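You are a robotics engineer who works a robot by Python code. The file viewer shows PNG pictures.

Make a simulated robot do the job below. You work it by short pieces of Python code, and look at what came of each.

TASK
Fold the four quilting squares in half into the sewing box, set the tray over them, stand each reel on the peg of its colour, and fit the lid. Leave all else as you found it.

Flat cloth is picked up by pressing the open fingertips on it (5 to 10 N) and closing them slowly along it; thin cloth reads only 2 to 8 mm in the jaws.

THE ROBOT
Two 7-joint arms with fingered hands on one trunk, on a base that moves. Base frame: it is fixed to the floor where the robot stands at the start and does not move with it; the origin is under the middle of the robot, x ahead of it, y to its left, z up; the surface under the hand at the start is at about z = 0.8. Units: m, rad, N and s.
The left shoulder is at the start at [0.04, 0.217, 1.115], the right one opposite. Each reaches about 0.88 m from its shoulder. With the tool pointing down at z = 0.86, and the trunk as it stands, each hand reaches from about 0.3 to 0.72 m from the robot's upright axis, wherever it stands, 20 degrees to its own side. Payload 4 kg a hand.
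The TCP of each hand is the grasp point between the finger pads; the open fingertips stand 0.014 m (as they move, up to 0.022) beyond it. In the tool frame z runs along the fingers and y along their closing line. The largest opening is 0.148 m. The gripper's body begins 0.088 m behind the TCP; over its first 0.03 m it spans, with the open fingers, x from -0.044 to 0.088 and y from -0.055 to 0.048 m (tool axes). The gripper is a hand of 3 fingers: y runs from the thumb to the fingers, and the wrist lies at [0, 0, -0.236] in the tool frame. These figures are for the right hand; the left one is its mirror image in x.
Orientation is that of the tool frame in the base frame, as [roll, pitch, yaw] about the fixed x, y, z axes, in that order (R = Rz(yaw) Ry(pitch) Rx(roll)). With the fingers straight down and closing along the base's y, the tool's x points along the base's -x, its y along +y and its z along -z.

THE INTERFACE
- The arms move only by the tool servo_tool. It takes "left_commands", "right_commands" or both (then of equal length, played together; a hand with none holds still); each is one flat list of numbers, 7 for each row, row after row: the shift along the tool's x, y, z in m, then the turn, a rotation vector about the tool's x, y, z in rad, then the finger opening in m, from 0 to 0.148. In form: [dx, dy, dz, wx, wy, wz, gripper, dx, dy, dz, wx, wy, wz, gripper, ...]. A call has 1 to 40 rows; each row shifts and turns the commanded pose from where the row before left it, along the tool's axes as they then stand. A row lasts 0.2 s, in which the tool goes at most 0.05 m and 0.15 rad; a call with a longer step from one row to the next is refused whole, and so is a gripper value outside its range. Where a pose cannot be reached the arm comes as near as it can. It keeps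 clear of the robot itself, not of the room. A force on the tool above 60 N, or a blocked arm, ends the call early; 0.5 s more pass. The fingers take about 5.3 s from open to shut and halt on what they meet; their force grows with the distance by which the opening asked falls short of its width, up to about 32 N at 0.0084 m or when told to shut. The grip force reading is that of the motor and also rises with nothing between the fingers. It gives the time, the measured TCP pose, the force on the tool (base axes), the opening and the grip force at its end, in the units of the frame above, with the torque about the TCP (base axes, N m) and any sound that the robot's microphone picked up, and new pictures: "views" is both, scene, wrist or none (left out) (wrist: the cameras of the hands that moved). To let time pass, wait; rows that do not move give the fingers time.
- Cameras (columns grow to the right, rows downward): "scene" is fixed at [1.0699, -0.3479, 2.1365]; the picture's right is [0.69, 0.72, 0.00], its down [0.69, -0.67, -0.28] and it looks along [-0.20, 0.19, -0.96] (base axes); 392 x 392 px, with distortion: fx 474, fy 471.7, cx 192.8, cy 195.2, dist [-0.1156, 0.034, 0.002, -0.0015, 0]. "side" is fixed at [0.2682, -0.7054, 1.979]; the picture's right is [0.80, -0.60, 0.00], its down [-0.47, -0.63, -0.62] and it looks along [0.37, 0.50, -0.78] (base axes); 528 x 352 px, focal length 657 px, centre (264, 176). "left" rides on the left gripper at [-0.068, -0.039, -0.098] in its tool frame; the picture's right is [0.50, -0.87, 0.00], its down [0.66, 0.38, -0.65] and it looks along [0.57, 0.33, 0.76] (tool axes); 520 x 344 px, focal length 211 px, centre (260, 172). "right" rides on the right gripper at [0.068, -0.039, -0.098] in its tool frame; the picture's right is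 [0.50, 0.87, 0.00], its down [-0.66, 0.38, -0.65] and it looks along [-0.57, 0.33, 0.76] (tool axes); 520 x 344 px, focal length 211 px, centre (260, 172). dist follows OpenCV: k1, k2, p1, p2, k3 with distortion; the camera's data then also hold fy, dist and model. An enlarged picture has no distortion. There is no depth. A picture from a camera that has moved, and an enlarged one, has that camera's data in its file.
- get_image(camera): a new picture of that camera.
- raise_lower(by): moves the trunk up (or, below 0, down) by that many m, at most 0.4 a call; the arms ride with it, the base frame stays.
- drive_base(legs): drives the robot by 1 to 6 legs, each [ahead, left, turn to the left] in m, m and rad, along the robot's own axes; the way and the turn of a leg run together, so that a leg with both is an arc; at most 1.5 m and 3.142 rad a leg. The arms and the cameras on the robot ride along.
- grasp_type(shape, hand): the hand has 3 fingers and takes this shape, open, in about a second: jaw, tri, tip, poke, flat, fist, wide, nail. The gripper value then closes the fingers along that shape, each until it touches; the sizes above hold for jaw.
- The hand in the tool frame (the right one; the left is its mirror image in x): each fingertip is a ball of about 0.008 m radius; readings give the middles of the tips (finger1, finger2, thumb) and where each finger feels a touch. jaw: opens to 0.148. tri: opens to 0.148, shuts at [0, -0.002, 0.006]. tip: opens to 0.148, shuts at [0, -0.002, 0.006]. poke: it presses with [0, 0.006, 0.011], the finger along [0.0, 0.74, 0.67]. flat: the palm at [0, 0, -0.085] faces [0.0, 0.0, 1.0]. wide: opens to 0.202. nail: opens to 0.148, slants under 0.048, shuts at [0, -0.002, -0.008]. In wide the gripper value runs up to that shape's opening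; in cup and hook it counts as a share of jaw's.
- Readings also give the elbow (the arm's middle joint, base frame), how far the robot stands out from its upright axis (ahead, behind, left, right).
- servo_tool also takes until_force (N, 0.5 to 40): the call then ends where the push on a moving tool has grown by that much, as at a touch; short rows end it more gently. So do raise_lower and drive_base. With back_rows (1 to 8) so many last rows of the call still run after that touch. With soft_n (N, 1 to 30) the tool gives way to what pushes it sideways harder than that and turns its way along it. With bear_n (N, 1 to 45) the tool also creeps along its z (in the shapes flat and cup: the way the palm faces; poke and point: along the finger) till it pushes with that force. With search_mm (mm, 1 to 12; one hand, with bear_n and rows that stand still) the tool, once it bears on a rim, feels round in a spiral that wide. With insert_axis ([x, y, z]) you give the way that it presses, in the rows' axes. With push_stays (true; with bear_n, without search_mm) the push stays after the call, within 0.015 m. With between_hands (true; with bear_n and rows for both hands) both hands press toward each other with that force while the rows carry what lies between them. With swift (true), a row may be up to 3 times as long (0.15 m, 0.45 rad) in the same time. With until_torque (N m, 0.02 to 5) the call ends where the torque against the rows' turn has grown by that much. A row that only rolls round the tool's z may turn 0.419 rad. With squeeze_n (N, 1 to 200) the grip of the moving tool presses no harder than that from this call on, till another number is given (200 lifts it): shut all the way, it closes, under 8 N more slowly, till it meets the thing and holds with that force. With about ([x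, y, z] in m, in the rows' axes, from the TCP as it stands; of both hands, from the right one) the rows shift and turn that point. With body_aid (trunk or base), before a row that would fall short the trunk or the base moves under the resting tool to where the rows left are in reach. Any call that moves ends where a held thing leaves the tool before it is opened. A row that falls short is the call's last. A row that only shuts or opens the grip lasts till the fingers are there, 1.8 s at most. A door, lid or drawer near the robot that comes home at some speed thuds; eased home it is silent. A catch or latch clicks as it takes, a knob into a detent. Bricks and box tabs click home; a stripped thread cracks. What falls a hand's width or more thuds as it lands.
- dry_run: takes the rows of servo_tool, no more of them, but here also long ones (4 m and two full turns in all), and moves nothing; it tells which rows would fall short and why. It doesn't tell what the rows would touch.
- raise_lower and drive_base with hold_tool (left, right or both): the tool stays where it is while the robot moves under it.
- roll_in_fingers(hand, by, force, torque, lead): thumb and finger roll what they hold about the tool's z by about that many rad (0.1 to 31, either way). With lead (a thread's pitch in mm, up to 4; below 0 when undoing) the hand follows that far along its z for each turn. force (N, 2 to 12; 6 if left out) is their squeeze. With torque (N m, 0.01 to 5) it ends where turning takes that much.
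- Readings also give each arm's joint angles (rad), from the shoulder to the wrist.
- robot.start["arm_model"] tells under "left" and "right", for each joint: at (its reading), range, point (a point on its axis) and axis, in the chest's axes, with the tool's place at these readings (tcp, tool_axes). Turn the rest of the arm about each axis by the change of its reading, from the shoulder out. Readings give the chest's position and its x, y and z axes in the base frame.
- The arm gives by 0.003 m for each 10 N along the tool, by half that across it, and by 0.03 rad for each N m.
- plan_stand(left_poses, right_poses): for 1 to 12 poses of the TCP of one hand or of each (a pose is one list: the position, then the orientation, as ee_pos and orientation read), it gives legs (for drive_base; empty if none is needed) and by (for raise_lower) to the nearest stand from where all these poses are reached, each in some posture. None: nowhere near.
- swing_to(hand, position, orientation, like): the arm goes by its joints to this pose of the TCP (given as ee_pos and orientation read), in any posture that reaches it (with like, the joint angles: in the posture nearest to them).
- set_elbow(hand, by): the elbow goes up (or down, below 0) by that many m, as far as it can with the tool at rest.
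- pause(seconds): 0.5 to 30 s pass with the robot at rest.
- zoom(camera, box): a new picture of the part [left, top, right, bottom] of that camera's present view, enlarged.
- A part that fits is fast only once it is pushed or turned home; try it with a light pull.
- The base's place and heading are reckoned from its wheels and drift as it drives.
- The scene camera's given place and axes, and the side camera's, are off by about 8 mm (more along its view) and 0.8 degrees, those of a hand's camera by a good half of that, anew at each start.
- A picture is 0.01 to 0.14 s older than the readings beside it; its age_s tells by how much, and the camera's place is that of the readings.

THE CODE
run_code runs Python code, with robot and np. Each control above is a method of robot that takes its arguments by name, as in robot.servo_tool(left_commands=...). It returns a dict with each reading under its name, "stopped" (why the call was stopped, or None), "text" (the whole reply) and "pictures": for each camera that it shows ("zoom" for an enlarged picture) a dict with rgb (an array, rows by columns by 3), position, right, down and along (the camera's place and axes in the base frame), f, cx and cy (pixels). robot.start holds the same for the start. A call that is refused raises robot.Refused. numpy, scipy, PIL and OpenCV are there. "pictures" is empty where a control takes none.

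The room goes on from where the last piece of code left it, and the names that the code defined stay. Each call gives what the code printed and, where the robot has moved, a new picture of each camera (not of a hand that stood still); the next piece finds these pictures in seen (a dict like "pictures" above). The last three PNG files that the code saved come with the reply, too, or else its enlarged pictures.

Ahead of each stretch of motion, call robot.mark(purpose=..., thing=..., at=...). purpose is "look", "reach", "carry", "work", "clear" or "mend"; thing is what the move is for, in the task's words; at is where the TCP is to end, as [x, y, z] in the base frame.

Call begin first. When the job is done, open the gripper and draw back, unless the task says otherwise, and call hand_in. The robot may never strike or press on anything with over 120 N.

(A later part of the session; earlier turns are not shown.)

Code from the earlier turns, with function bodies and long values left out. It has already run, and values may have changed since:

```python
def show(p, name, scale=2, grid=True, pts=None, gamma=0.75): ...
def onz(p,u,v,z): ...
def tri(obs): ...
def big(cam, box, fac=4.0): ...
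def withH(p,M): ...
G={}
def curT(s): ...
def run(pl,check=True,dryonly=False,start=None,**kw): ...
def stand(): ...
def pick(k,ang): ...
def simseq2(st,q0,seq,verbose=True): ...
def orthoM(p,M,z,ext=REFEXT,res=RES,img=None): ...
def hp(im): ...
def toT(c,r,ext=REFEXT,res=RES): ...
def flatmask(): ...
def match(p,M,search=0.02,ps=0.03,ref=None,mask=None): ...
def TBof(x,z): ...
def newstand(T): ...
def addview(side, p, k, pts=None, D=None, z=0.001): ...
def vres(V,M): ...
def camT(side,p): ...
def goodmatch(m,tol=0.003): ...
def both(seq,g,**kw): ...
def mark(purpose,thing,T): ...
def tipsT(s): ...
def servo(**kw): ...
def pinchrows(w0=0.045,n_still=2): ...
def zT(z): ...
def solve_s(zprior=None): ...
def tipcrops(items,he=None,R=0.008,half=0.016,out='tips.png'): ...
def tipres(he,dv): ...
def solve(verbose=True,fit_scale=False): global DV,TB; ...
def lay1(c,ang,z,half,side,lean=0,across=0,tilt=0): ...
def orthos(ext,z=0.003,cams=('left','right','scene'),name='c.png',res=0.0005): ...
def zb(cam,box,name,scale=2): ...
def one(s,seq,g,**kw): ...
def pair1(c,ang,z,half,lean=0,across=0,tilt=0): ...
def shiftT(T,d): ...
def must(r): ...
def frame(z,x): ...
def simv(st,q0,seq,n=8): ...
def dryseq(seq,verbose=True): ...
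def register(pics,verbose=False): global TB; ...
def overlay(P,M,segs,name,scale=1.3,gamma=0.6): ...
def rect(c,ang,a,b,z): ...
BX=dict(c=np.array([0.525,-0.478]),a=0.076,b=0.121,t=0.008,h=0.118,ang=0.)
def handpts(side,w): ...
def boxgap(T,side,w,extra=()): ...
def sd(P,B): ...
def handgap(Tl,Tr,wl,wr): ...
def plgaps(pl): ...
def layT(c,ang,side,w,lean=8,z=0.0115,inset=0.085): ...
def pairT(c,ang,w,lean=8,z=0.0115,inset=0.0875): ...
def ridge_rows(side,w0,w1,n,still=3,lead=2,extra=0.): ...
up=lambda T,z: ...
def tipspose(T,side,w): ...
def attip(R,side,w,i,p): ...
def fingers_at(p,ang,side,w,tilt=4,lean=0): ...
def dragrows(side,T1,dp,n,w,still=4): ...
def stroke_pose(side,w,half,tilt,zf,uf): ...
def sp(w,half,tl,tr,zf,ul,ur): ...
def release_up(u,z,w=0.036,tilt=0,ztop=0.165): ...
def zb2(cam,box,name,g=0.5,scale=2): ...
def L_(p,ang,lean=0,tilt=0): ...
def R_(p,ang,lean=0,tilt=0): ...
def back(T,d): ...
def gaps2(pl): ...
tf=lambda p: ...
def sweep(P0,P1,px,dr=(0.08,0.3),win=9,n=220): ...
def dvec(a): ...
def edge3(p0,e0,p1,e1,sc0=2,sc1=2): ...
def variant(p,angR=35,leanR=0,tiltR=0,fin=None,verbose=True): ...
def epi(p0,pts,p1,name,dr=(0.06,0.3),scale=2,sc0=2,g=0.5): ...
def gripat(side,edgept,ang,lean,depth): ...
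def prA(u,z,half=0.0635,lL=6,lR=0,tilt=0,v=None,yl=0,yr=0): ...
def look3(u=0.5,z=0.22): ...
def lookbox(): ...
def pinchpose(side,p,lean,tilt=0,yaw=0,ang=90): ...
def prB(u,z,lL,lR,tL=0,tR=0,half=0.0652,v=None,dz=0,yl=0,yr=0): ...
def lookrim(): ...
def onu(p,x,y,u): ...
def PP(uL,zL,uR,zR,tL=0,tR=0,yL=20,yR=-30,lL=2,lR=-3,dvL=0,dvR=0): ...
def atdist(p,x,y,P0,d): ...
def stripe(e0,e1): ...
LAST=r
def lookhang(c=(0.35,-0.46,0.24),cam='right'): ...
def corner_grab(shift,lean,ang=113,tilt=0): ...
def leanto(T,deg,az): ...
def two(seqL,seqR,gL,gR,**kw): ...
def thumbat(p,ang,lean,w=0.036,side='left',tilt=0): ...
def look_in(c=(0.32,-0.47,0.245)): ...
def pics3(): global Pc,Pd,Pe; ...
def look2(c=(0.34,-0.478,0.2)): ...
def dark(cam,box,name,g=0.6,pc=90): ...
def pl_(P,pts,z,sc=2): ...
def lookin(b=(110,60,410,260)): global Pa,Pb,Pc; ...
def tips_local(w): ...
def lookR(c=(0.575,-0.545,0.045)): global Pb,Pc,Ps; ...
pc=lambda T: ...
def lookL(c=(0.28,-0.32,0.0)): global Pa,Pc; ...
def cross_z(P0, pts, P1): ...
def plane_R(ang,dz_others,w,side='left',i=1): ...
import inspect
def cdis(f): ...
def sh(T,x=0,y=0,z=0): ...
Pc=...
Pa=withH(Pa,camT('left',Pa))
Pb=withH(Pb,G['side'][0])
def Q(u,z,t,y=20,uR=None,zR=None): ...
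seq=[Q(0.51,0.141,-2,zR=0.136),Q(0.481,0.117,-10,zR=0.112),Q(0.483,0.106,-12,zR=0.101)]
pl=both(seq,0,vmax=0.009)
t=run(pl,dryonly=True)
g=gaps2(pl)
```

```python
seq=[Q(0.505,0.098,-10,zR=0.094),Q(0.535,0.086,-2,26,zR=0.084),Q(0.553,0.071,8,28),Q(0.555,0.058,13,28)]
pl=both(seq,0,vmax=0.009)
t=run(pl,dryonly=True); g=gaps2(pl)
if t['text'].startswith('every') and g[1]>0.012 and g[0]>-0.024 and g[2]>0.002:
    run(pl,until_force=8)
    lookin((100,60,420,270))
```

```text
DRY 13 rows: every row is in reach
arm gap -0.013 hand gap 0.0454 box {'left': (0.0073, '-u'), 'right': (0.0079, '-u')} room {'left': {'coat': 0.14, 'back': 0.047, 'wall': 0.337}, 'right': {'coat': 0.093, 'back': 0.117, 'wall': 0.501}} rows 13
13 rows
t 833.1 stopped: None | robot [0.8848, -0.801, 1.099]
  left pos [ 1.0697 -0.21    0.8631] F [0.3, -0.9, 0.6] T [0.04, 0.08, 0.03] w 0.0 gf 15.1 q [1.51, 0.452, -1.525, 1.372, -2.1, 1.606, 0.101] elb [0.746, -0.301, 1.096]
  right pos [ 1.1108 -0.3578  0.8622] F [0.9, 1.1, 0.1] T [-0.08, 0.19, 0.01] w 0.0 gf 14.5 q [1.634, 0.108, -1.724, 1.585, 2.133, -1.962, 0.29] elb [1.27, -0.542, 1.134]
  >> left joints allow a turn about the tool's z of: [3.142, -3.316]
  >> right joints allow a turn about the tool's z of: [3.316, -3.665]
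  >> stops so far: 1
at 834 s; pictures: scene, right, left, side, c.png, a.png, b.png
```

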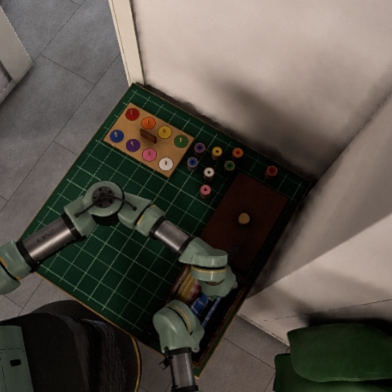

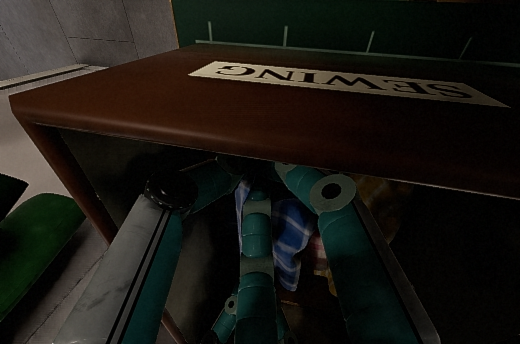

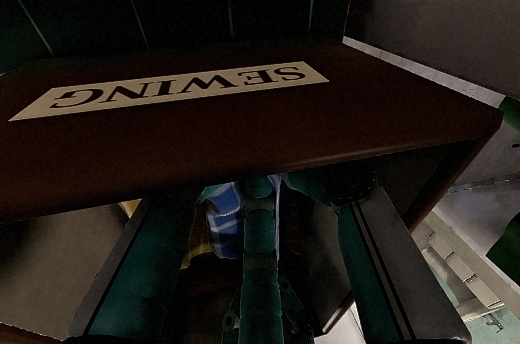

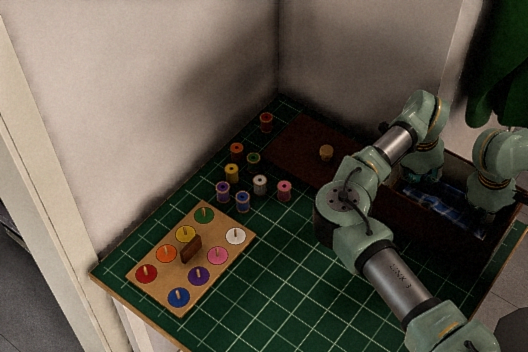

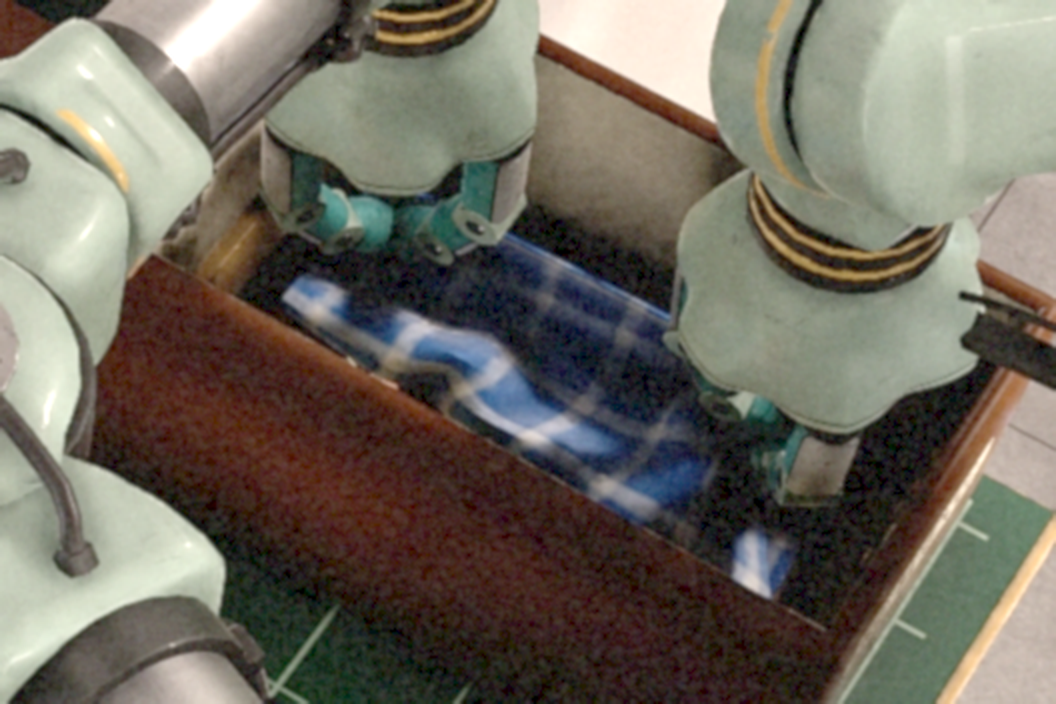

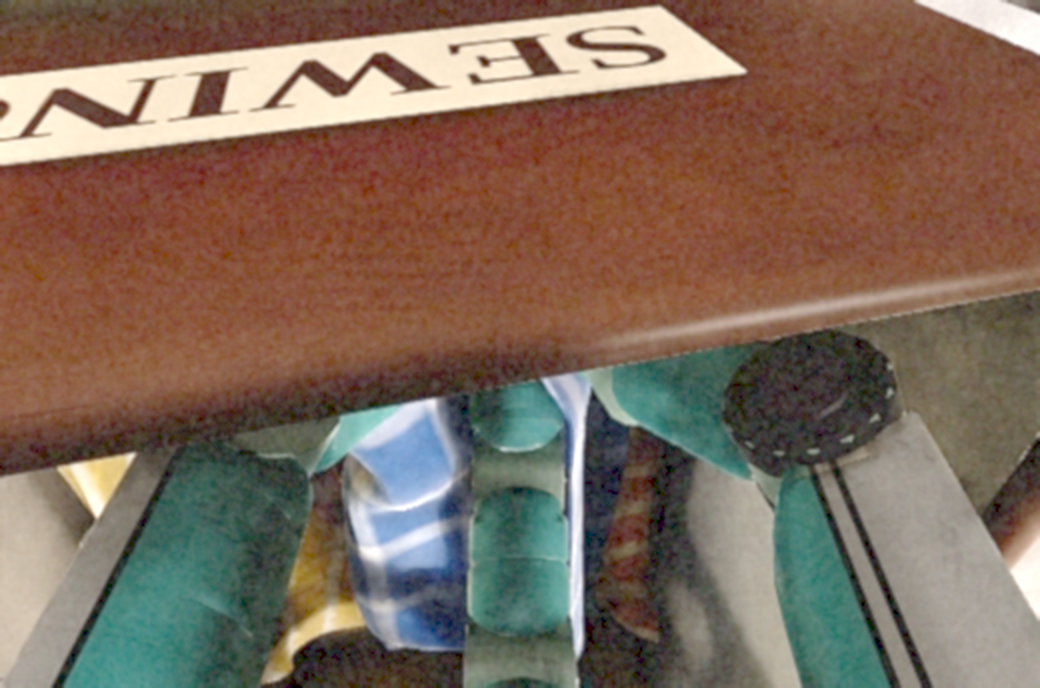

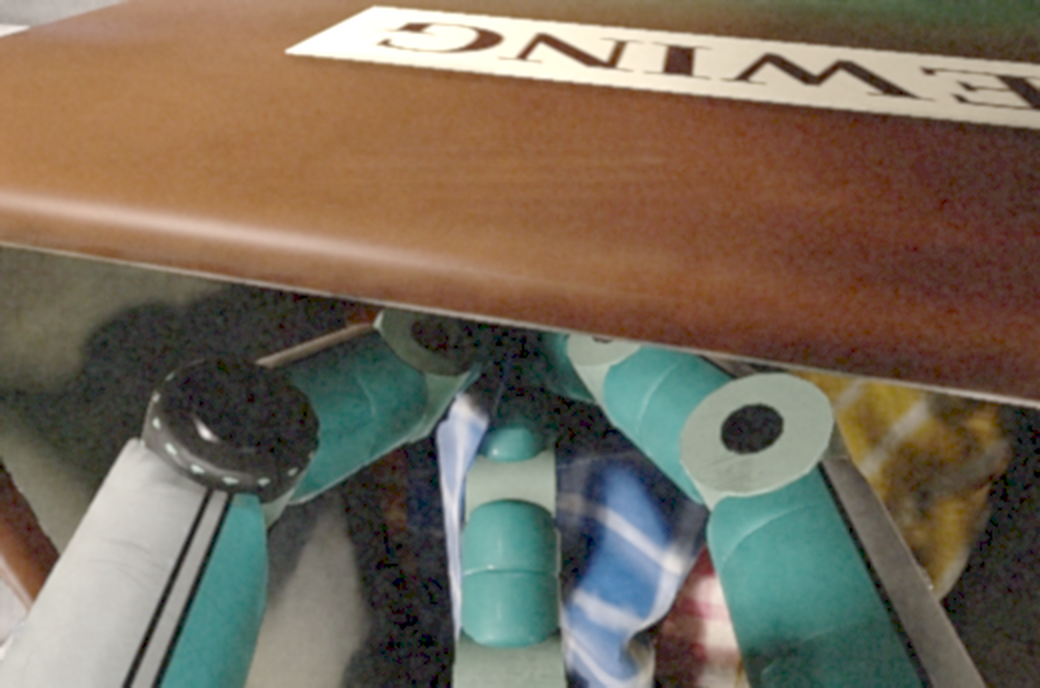

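```python
print(boxgap(curT('left'),'left',0.031),boxgap(curT('right'),'right',0.031))
mark('clear','blue quilting square',Q(0.52,0.20,5)[0])
r=servo(left_commands=[0,0,0,0,0,0,0.031],right_commands=[0,0,0,0,0,0,0.031])
seq=[Q(0.554,0.085,13,28),Q(0.547,0.135,10,26),Q(0.52,0.20,4,22)]
pl=both(seq,0.031,vmax=0.016)
t=run(pl,dryonly=True); g=gaps2(pl)
if t['text'].startswith('every') and g[1]>0.005 and g[0]>-0.024 and g[2]>-0.001:
    run(pl)
    lookin((110,30,410,230))
```

```text
(0.0046, '+v') (0.0058, '+u')
t 835.1 stopped: None | robot [0.8848, -0.801, 1.099]
  left pos [ 1.0697 -0.2098  0.8633] F [-0.2, -0.5, 1.0] T [0.07, 0.03, 0.04] w 0.0323 gf 0.0 q [1.51, 0.452, -1.525, 1.372, -2.1, 1.606, 0.101] elb [0.746, -0.301, 1.096]
  right pos [ 1.1108 -0.358   0.8623] F [1.1, 0.2, 0.1] T [-0.04, 0.17, 0.01] w 0.033 gf 0.0 q [1.634, 0.11, -1.724, 1.585, 2.135, -1.962, 0.29] elb [1.27, -0.542, 1.134]
  >> left joints allow a turn about the tool's z of: [3.142, -3.316]
  >> right joints allow a turn about the tool's z of: [3.316, -3.665]
  >> stops so far: 1
DRY 12 rows: every row is in reach
arm gap -0.013 hand gap 0.032 box {'left': (0.0045, '+v'), 'right': (0.0066, '+u')} room {'left': {'coat': 0.172, 'back': 0.066, 'wall': 0.337}, 'right': {'coat': 0.11, 'back': 0.139, 'wall': 0.501}} rows 12
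12 rows
t 838.1 stopped: None | robot [0.8848, -0.801, 1.099]
  left pos [ 1.0361 -0.2198  1.0058] F [0.5, 0.1, 0.2] T [-0.02, 0.1, 0.01] w 0.0323 gf 0.0 q [1.841, 0.415, -1.635, 1.278, -1.96, 1.967, -0.211] elb [0.754, -0.313, 1.207]
  right pos [ 1.0787 -0.3682  1.0054] F [1.1, 0.0, -0.3] T [0.0, 0.16, -0.01] w 0.0325 gf 0.1 q [1.883, 0.108, -1.599, 1.511, 2.546, -2.07, 0.168] elb [1.262, -0.556, 1.227]
  >> left joints allow a turn about the tool's z of: [2.793, -3.665]
  >> right joints allow a turn about the tool's z of: [3.491, -3.665]
  >> stops so far: 1
at 838 s; pictures: scene, right, left, side, c.png, a.png, b.png
```

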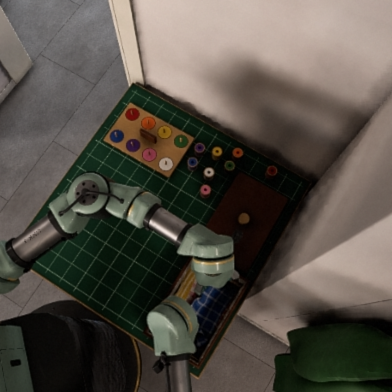

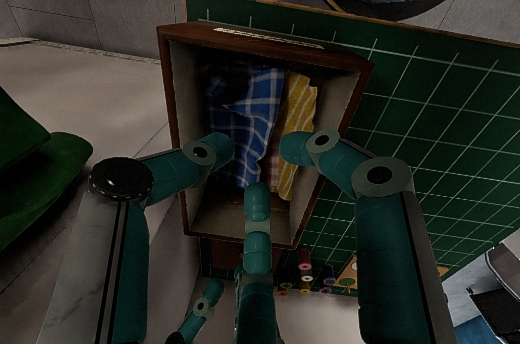

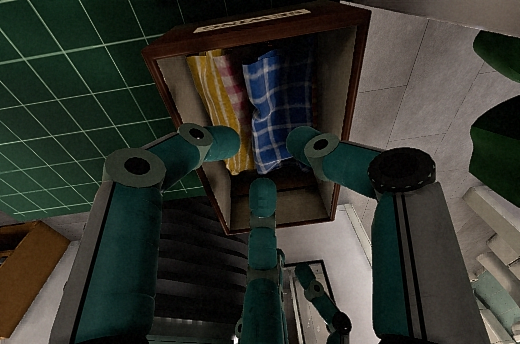

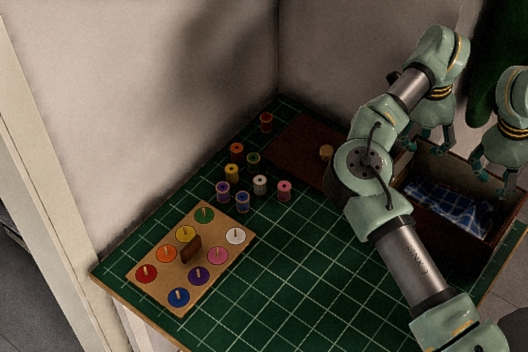

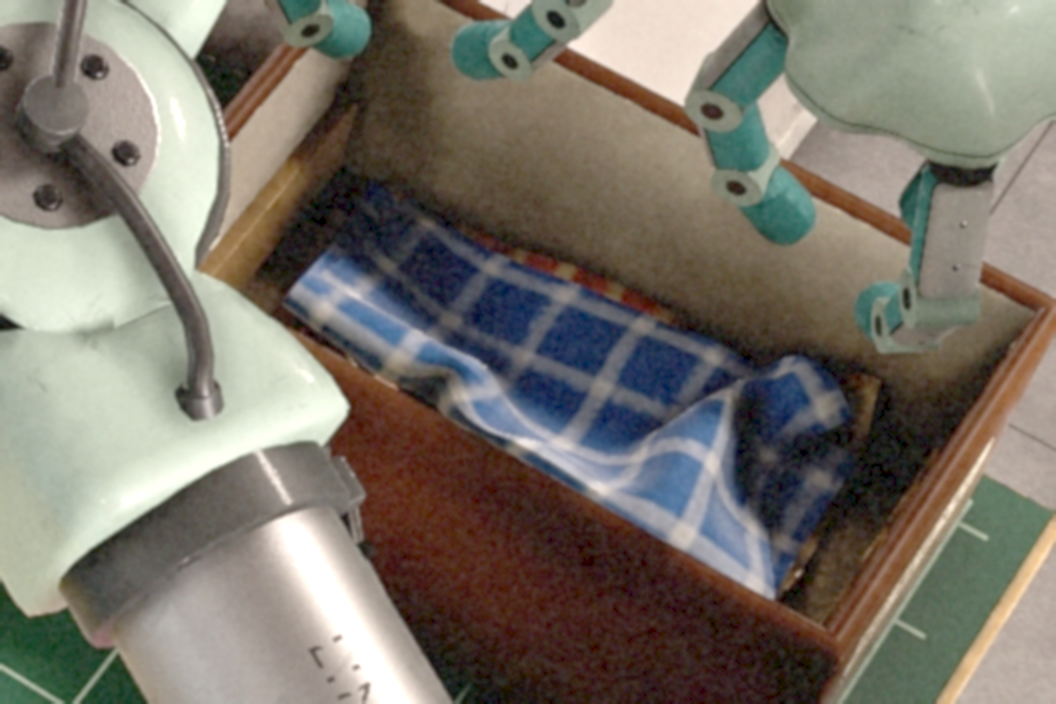

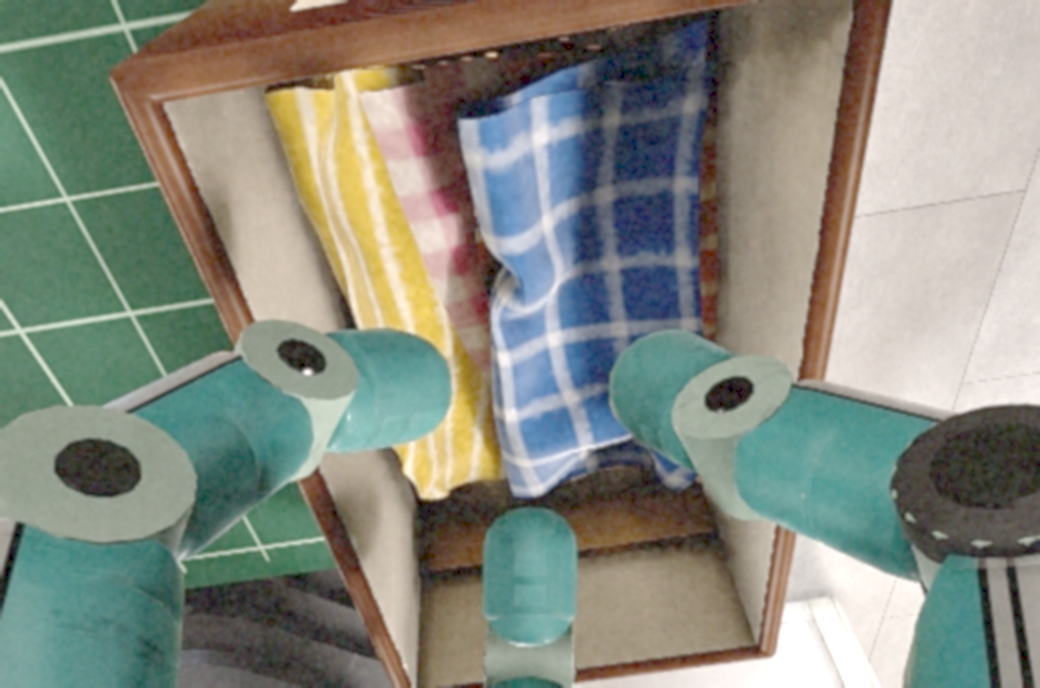

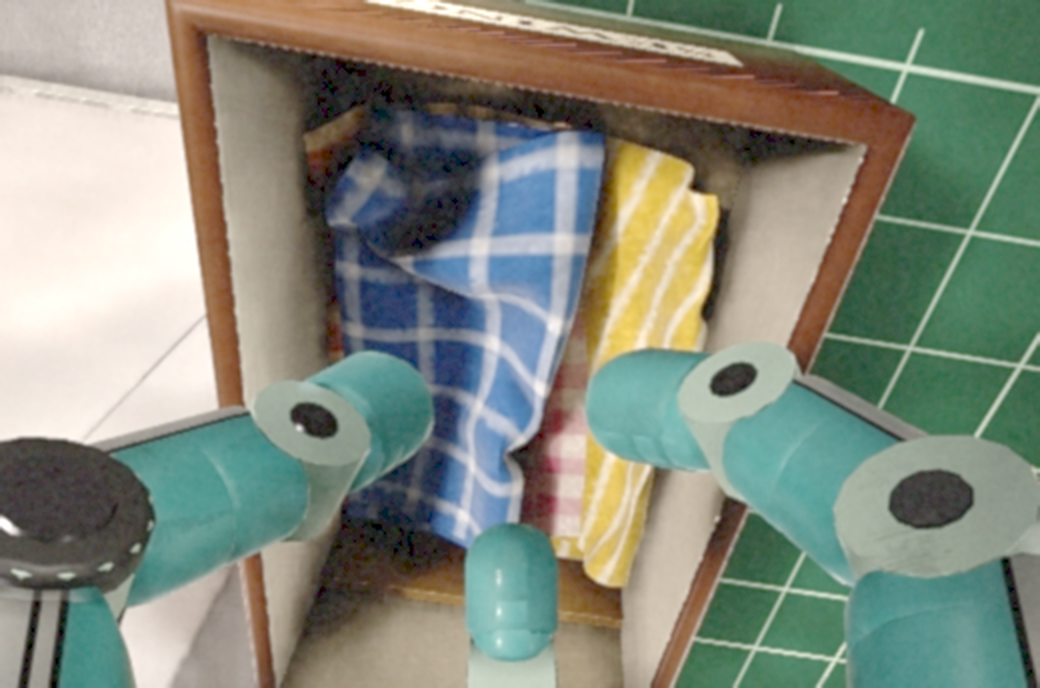

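```python
Pa_=dark('right',(185,50,305,130),'a',g=0.55,pc=96)
Pb_=dark('left',(225,35,335,180),'b',g=0.55,pc=96)
Pc_=zb2('side',(440,190,500,245),'c'); Pc_=withH(Pc_,G['side'][0])
print(Pa_['rgb'].shape)
```

```text
(344, 520, 3)
at 838 s; pictures: a.png, b.png, c.png
```

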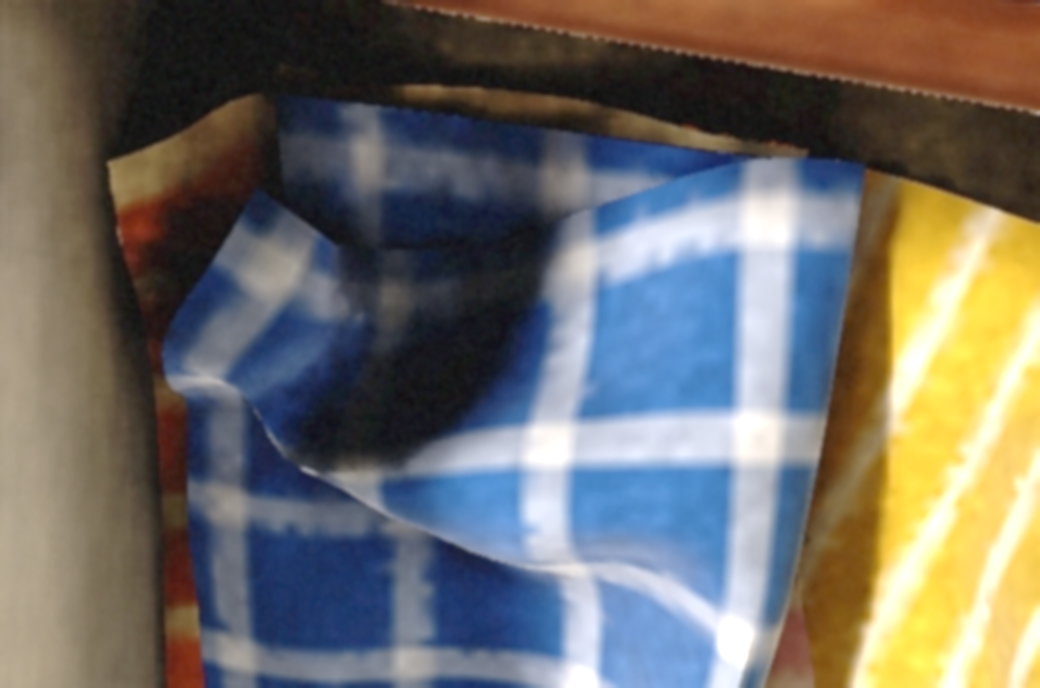

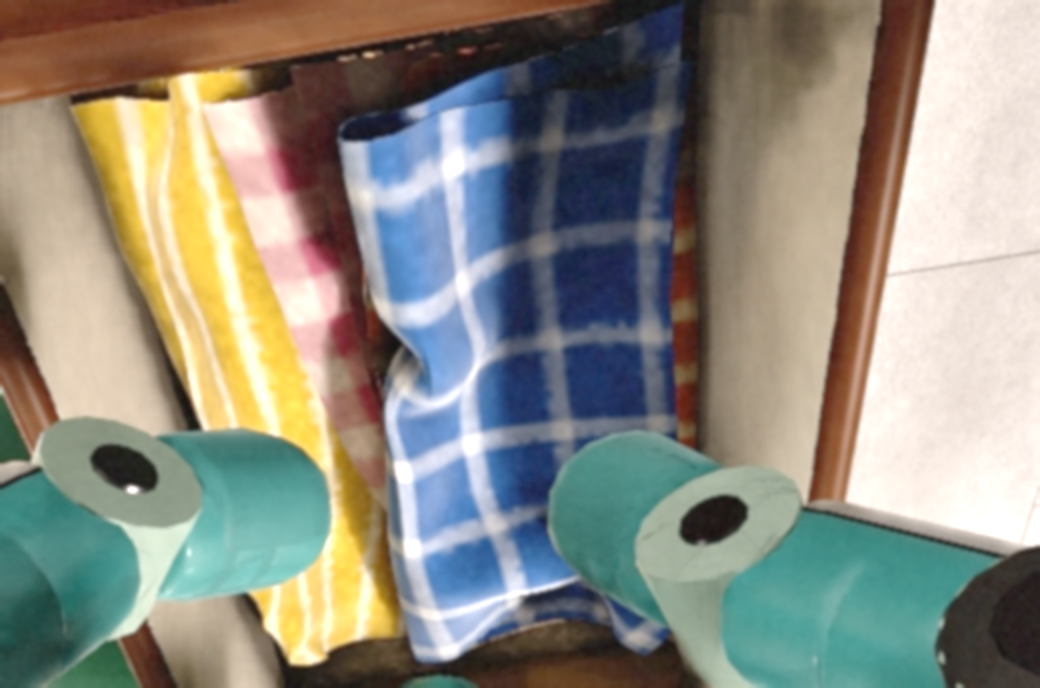

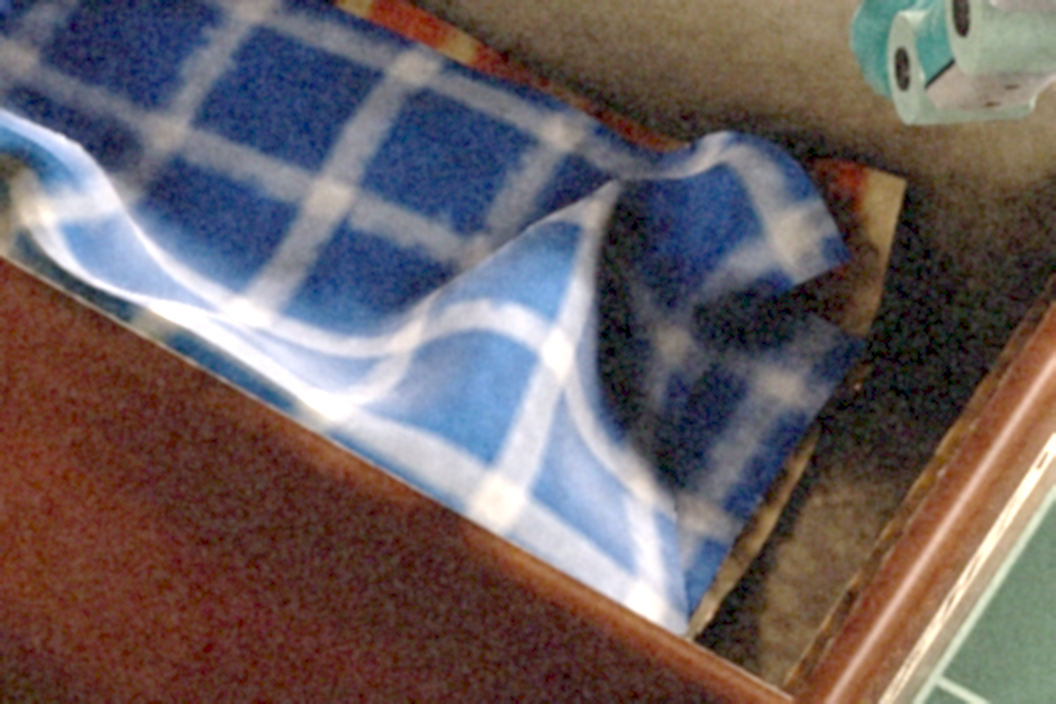

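```python
print('top corner R',tri([(Pa_,260/2,188/2),(Pc_,850/2,260/2)]))
print('bottom corner R',tri([(Pa_,275/2,95/2),(Pc_,866/2,340/2)]))
print('orange corner',tri([(Pa_,107/2,162/2),(Pc_,908/2,180/2)]))
print('ridge',tri([(Pa_,305/2,468/2),(Pc_,617/2,183/2)]),tri([(Pa_,550/2,447/2),(Pc_,557/2,352/2)]),tri([(Pa_,755/2,437/2),(Pc_,497/2,503/2)]))
print('hump',tri([(Pa_,180/2,383/2),(Pc_,720/2,140/2)]))
print('top corner L',tri([(Pb_,690/2,62/2),(Pc,375/2,183/2)]),pl_(Pb_,[(690,62),(685,3),(340,135),(372,300),(390,410),(400,600),(415,660)],0.035))
print('fold L',tri([(Pb_,340/2,135/2),(Pc,283/2,303/2)]), tri([(Pb_,455/2,163/2),(Pc,357/2,283/2)]),tri([(Pb_,470/2,367/2),(Pc,478/2,380/2)]))
```

```text
top corner R (array([ 0.5811, -0.5656,  0.0469]), [0.0002, 0.0002])
bottom corner R (array([ 0.5837, -0.573 ,  0.0273]), [0.0001, 0.0001])
orange corner (array([ 0.6009, -0.5661,  0.0479]), [0.0003, 0.0003])
ridge (array([ 0.5747, -0.5279,  0.0438]), [0.0003, 0.0003]) (array([ 0.5399, -0.5355,  0.0411]), [0.0, 0.0]) (array([ 0.5106, -0.5406,  0.0369]), [0.0003, 0.0003])
hump (array([ 0.5927, -0.5375,  0.0442]), [0.0004, 0.0004])
top corner L (array([ 0.5898, -0.3851,  0.0296]), [0.0043, 0.0043]) [[0.591, -0.387, 0.035], [0.59, -0.375, 0.035], [0.508, -0.39, 0.035], [0.509, -0.431, 0.035], [0.508, -0.464, 0.035], [0.5, -0.535, 0.035], [0.501, -0.563, 0.035]]
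fold L (array([ 0.5083, -0.3875,  0.0441]), [0.0002, 0.0002]) (array([ 0.5352, -0.4009,  0.0377]), [0.0014, 0.0014]) (array([ 0.5315, -0.4555,  0.031 ]), [0.0017, 0.0017])
at 838 s; pictures: none, as the robot has not moved
```

```python
cdis(big); cdis(register); cdis(camT); cdis(withH); cdis(overlay); cdis(rect); cdis(stand)
print(LAST['stands out'],LAST['trunk travel left (down, up)'],LAST['chest position'])
PL=big('left',[120,0,400,250],4.0); PR=big('right',[140,10,400,265],4.0)
print(PL['rgb'].shape,PR['rgb'].shape)
show(PL,'a',1,gamma=0.55); show(PR,'b',1,gamma=0.55)
```

```text
4 (392, 392) (528, 352) (520, 344) (520, 344) ('scene', 'side', 'left', 'right') cam =W =H
5 W fac / 0.92 * H fac / 0.92 * =th, tw
6 max 1 int np ceil box 2 box 0 - tw 0.85 * / =nx max 1 int np ceil box 3 box 1 - th 0.85 * / =ny
7 nx 1 bool(>) np linspace box 0 box 2 tw - nx box 0 box 2 + tw - 2 / =xs
8 ny 1 bool(>) np linspace box 1 box 3 th - ny box 1 box 3 + th - 2 / =ys
9 =T
10 ys =y
11 xs =x
12 float np clip x 0 W tw - =x float np clip y 0 H th - =y
13 T append robot zoom cam, x y, x tw + y, th + ('camera', 'box')  'pictures' 'zoom'
14 474.0 656.8 211.1 211.1 ('scene', 'side', 'left', 'right') cam =f0, f0 fac * =f
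15 min <code object <genexpr> at 0x7f948aed8b30, file "code7", line 15> T =x0 max W <code object <genexpr> at 0x7f948b992450, file "code7", line 15> T =x1
16 min <code object <genexpr> at 0x7f948aed8830, file "code7", line 16> T =y0 max H <code object <genexpr> at 0x7f948b992560, file "code7", line 16> T =y1
17 int x1, x0 - f * int y1 y0 - f * =h =w x0 f * y0 f * =cy =cx
18 np zeros h w 3 np float32 =acc np zeros h w np float32 =wt
19 np mgrid 0 H 0 W =wy =wx np minimum np minimum wx 1 + W wx - np minimum wy 1 + H wy - astype np float32 2 ** =ww
20 T =t
21 t 'f' f / =s
22 np array s 0 t 'cx' 0.5 - s 0.5 cx - * + 0 s t 'cy' 0.5 - s 0.5 cy - * + =M
23 cv2 warpAffine t 'rgb' astype np float32 M w h cv2 INTER_CUBIC cv2 WARP_INVERSE_MAP | cv2 BORDER_REPLICATE ('flags', 'borderMode')  =a
24 cv2 warpAffine ww M w h cv2 INTER_LINEAR cv2 WARP_INVERSE_MAP | ('flags',)  =b
25 acc a b (Ellipsis, None) * += =acc wt b += =wt
26 np clip acc np maximum wt 1e-06 (Ellipsis, None) / 0 255 astype np uint8 =rgb
27 ('position', 'right', 'down', 'along') k =k k T 0 k =p =k p update f cx cy rgb ('f', 'cx', 'cy', 'rgb')  =k
28 p
4 newstand TB =k 0 =n
5 pics =s, P
6 camT s, P =M0
8 gridfit P, M0 =M, D =e
9 len D 30 bool(>) addview s, P k, D ('D',)  n 1 += =n
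10 print s len D np round M None 3 3 M0 None 3 3 - 4 round float np std e 5
11 Exception =ex print s 'fail' ex None =ex
12 solve verbose print 'stand' np round stand 4
38 inv TB camH p @ Hv HE side @
12 dict p =q, q update M None 3 0 M None 3 1 M None 3 2 M None 3 3 ('right', 'down', 'along', 'position')  q
6 255 P 'rgb' 255.0 / gamma ** * astype np uint8 =im cv2 resize im None scale, scale cv2 INTER_CUBIC ('fx', 'fy', 'interpolation')  =im
7 segs =a, b
8 projM P, M np array a, b scale * 0.5 - =uv
9 cv2 line im tuple np round uv 0 16 * astype int tuple np round uv 1 16 * astype int (0, 255, 255) 1 cv2 LINE_AA 4
10 Image fromarray im save name '.png' +
12 Rot from_euler 'z' ang True ('degrees',)  as_matrix =R ((1, 1), (-1, 1), (-1, -1), (1, -1)) x y =x, y np array c 0 c 1 z R np array x, a * y, b * 0 @ + =P =x =y =y =x
13 range 4 i =i, P i P, i 1 + 4 % =i =i
13 LAST 'robot x, y, heading' =x, y =h inv TB H Rot from_euler 'z' h as_matrix x, y 0 @ =M, M (0, 3) M (1, 3) np degrees np arctan2 M (1, 0) M (0, 0)
[0.68, 0.28, 0.41, 0.29] [-0.286, 0.22] [0.8853, -0.7941, 1.1149]
(1000, 1120, 3) (1020, 1040, 3)
at 838 s; pictures: a.png, b.png
```

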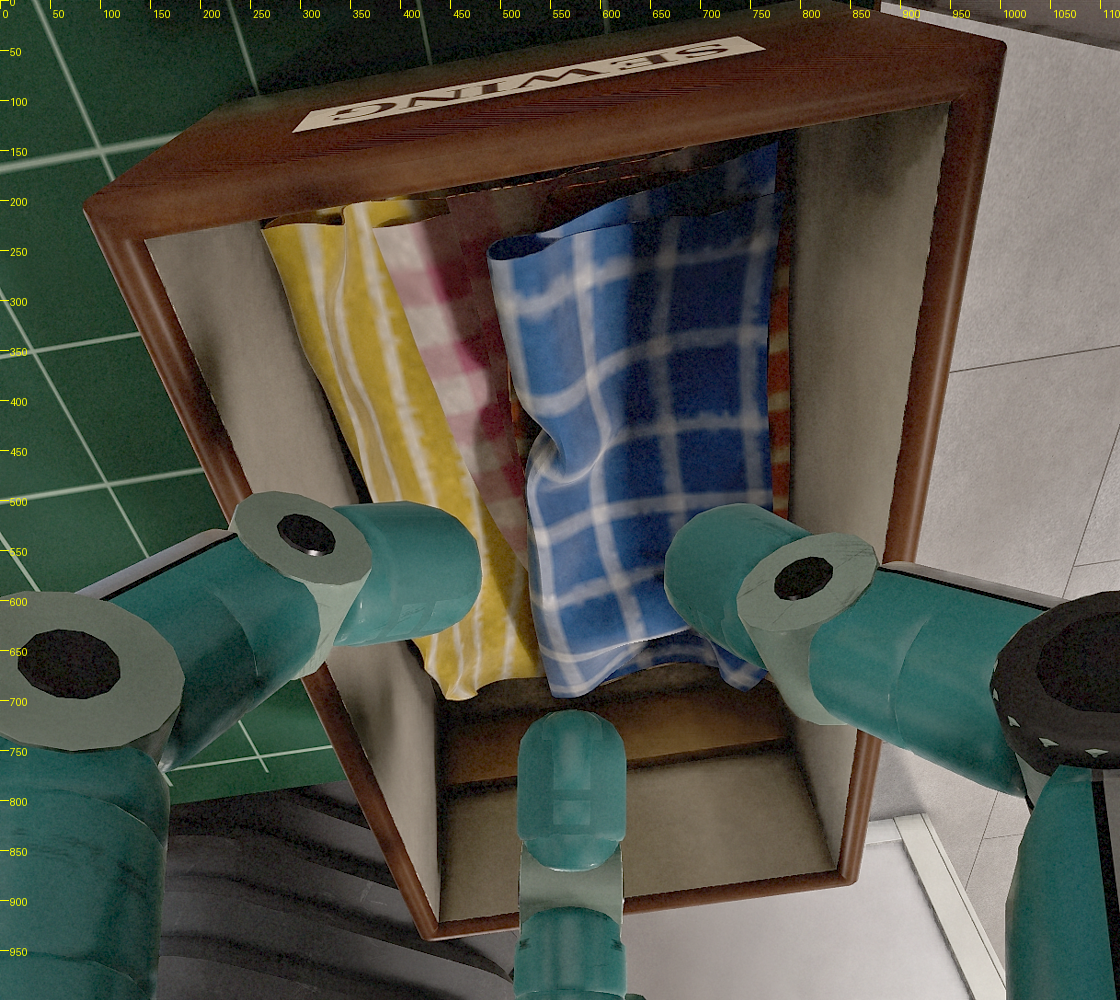

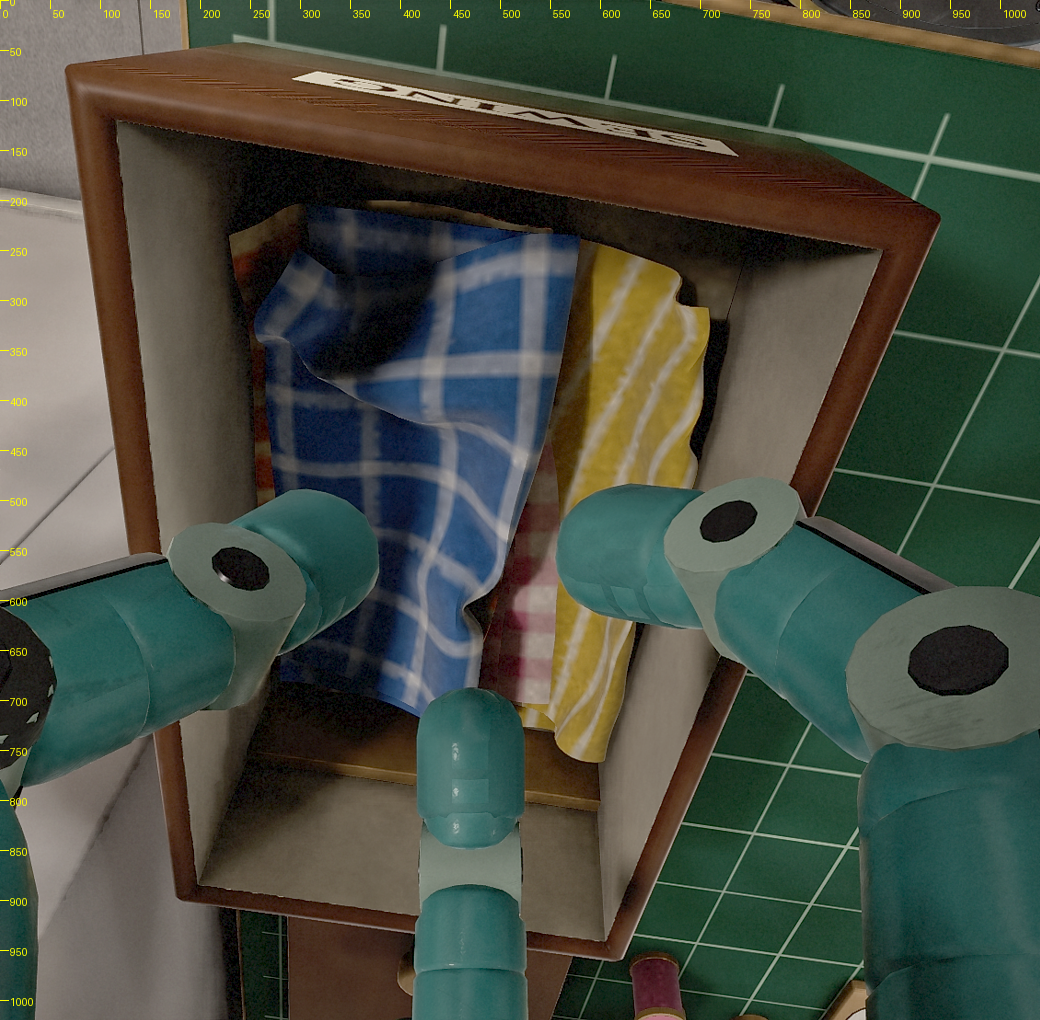

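```python
QL=withH(PL,camT('left',PL)); QR=withH(PR,camT('right',PR))
cs={'-u+v':((144,240),(604,941)),'+u+v':((949,103),(197,885)),'+u-v':((838,870),(117,121)),'-u-v':((440,921),(882,251))}
BC={}
for k,(a,b) in cs.items():
    X,res=tri([(QL,*a),(QR,*b)]); BC[k]=X; print(k,X,res, onz(QL,*a,0.1145),onz(QR,*b,0.1145))
co={'-u+v':((83,211),(620,958)),'+u+v':((1007,45),(177,896)),'+u-v':((856,882),(66,69)),'-u-v':((426,938),(941,216))}
for k,(a,b) in co.items():
    print('outer',k,tri([(QL,*a),(QR,*b)]))
print(np.mean(list(BC.values()),0))
for a,b in [('-u+v','+u+v'),('-u-v','+u-v'),('-u+v','-u-v'),('+u+v','+u-v')]: print(a,b,np.linalg.norm(BC[a]-BC[b]))
# ledge
for z in (0.048,0.05,0.052):
    print(z,onz(QR,262,754,z),onz(QR,598,801,z),onz(QR,598,811,z),onz(QR,257,762,z))
```

```text
-u+v [ 0.4479 -0.3568  0.114 ] [0.0004, 0.0004] [ 0.4476 -0.3567  0.1145] [ 0.4485 -0.3577  0.1145]
+u+v [ 0.6007 -0.3569  0.1141] [0.0005, 0.0005] [ 0.5999 -0.3568  0.1145] [ 0.6011 -0.3572  0.1145]
+u-v [ 0.6012 -0.5996  0.1138] [0.0002, 0.0002] [ 0.6007 -0.5984  0.1145] [ 0.6011 -0.5997  0.1145]
-u-v [ 0.4479 -0.5996  0.1132] [0.0003, 0.0003] [ 0.4487 -0.5974  0.1145] [ 0.4481 -0.5998  0.1145]
outer -u+v (array([ 0.4402, -0.3501,  0.1159]), [0.0006, 0.0006])
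outer +u+v (array([ 0.6087, -0.3494,  0.115 ]), [0.0001, 0.0001])
outer +u-v (array([ 0.6087, -0.607 ,  0.1154]), [0.0007, 0.0007])
outer -u-v (array([ 0.4403, -0.6076,  0.1148]), [0.0005, 0.0005])
[ 0.5244 -0.4782  0.1138]
-u+v +u+v 0.15278481857894688
-u-v +u-v 0.15333613395916623
-u+v -u-v 0.24286193854586544
+u+v +u-v 0.2427087908731011
0.048 [ 0.5949 -0.3606  0.048 ] [ 0.4485 -0.3617  0.048 ] [ 0.4471 -0.3555  0.048 ] [ 0.5971 -0.3552  0.048 ]
0.05 [ 0.5943 -0.3627  0.05  ] [ 0.4491 -0.3638  0.05  ] [ 0.4477 -0.3576  0.05  ] [ 0.5965 -0.3574  0.05  ]
0.052 [ 0.5937 -0.3648  0.052 ] [ 0.4497 -0.3659  0.052 ] [ 0.4483 -0.3598  0.052 ] [ 0.5959 -0.3595  0.052 ]
at 838 s; pictures: none, as the robot has not moved
```

```python
BX.update(c=np.array([0.5244,-0.4782]),a=0.0765,b=0.1214)
import types
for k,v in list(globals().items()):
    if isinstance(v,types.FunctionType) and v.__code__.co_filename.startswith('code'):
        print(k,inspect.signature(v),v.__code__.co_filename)
```

```text
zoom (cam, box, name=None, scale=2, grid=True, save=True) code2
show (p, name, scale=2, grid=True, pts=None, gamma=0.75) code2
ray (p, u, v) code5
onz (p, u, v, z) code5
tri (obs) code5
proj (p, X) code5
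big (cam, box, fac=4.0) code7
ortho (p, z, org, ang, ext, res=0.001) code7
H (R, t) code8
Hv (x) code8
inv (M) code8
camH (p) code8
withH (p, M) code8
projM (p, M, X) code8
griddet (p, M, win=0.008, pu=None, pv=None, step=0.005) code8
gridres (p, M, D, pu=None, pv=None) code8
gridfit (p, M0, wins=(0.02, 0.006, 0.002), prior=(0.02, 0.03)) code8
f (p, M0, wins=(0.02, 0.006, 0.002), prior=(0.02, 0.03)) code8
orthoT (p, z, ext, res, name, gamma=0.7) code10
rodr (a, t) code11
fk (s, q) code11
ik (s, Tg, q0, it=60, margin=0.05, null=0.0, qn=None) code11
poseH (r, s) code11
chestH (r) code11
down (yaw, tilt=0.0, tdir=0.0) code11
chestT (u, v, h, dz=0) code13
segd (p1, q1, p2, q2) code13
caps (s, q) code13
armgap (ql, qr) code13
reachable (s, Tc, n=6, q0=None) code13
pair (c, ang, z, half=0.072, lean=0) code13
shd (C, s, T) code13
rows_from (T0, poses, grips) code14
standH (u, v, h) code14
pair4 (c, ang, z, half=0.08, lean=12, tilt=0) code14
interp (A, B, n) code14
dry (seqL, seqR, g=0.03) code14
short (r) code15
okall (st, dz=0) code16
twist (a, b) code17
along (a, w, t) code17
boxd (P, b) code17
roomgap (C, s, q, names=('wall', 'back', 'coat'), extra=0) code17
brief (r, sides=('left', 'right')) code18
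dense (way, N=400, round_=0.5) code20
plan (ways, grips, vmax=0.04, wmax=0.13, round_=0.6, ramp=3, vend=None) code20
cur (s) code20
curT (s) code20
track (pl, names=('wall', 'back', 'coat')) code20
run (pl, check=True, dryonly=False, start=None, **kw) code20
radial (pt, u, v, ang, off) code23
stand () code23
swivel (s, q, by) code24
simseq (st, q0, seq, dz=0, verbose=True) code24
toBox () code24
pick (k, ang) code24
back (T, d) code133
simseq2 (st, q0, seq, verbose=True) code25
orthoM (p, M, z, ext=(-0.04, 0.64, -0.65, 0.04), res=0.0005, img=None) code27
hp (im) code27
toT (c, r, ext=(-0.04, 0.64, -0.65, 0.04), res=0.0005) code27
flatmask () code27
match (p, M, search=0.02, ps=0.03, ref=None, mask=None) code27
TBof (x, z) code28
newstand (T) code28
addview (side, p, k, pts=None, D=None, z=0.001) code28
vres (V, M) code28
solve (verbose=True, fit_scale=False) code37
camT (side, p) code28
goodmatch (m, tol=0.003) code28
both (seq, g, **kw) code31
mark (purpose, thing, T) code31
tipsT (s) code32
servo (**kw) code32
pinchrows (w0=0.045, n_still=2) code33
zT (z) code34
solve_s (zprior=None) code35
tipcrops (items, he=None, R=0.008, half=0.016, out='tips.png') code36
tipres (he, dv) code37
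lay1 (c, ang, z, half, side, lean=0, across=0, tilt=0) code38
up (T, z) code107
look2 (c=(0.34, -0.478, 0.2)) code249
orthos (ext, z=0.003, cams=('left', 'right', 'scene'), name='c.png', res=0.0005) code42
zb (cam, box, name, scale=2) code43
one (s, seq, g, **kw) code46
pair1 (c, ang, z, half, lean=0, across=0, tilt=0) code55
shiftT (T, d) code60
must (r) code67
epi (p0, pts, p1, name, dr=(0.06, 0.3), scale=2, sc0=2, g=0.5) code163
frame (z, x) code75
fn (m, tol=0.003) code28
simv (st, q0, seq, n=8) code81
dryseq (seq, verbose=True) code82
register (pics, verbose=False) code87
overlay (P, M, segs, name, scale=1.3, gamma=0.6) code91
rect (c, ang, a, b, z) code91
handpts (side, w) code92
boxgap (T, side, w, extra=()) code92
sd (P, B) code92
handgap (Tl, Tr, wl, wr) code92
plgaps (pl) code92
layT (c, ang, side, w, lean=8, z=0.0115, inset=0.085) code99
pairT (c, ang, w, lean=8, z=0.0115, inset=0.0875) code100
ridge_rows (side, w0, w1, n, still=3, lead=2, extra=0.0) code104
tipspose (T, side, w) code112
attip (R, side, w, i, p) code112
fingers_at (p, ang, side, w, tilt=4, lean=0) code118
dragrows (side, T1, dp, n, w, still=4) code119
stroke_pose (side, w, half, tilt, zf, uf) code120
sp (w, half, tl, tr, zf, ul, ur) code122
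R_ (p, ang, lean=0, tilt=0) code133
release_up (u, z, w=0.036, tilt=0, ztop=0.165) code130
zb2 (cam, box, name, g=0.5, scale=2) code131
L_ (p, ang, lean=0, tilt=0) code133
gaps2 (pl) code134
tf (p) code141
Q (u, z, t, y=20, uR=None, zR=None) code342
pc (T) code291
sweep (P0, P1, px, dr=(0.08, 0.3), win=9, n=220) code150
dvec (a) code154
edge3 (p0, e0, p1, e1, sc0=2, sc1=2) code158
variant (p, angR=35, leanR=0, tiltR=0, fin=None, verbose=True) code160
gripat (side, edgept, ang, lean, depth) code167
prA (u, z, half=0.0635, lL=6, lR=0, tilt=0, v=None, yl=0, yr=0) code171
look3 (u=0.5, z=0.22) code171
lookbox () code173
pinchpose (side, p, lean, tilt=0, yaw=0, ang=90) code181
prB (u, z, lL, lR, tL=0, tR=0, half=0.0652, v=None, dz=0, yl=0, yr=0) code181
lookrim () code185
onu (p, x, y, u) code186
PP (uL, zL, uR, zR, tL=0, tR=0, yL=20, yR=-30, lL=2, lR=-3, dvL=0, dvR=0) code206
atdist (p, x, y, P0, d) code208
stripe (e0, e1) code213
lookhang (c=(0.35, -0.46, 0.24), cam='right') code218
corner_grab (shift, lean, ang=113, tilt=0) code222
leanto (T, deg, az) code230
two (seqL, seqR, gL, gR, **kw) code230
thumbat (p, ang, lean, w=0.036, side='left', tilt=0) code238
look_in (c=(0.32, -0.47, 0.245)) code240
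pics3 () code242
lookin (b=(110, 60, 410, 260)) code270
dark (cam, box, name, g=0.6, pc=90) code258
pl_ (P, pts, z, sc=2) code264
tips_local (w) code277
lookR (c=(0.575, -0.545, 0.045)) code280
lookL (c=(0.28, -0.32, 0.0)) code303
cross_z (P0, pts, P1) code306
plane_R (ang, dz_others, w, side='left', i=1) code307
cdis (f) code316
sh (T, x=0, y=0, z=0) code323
at 838 s; pictures: none, as the robot has not moved
```

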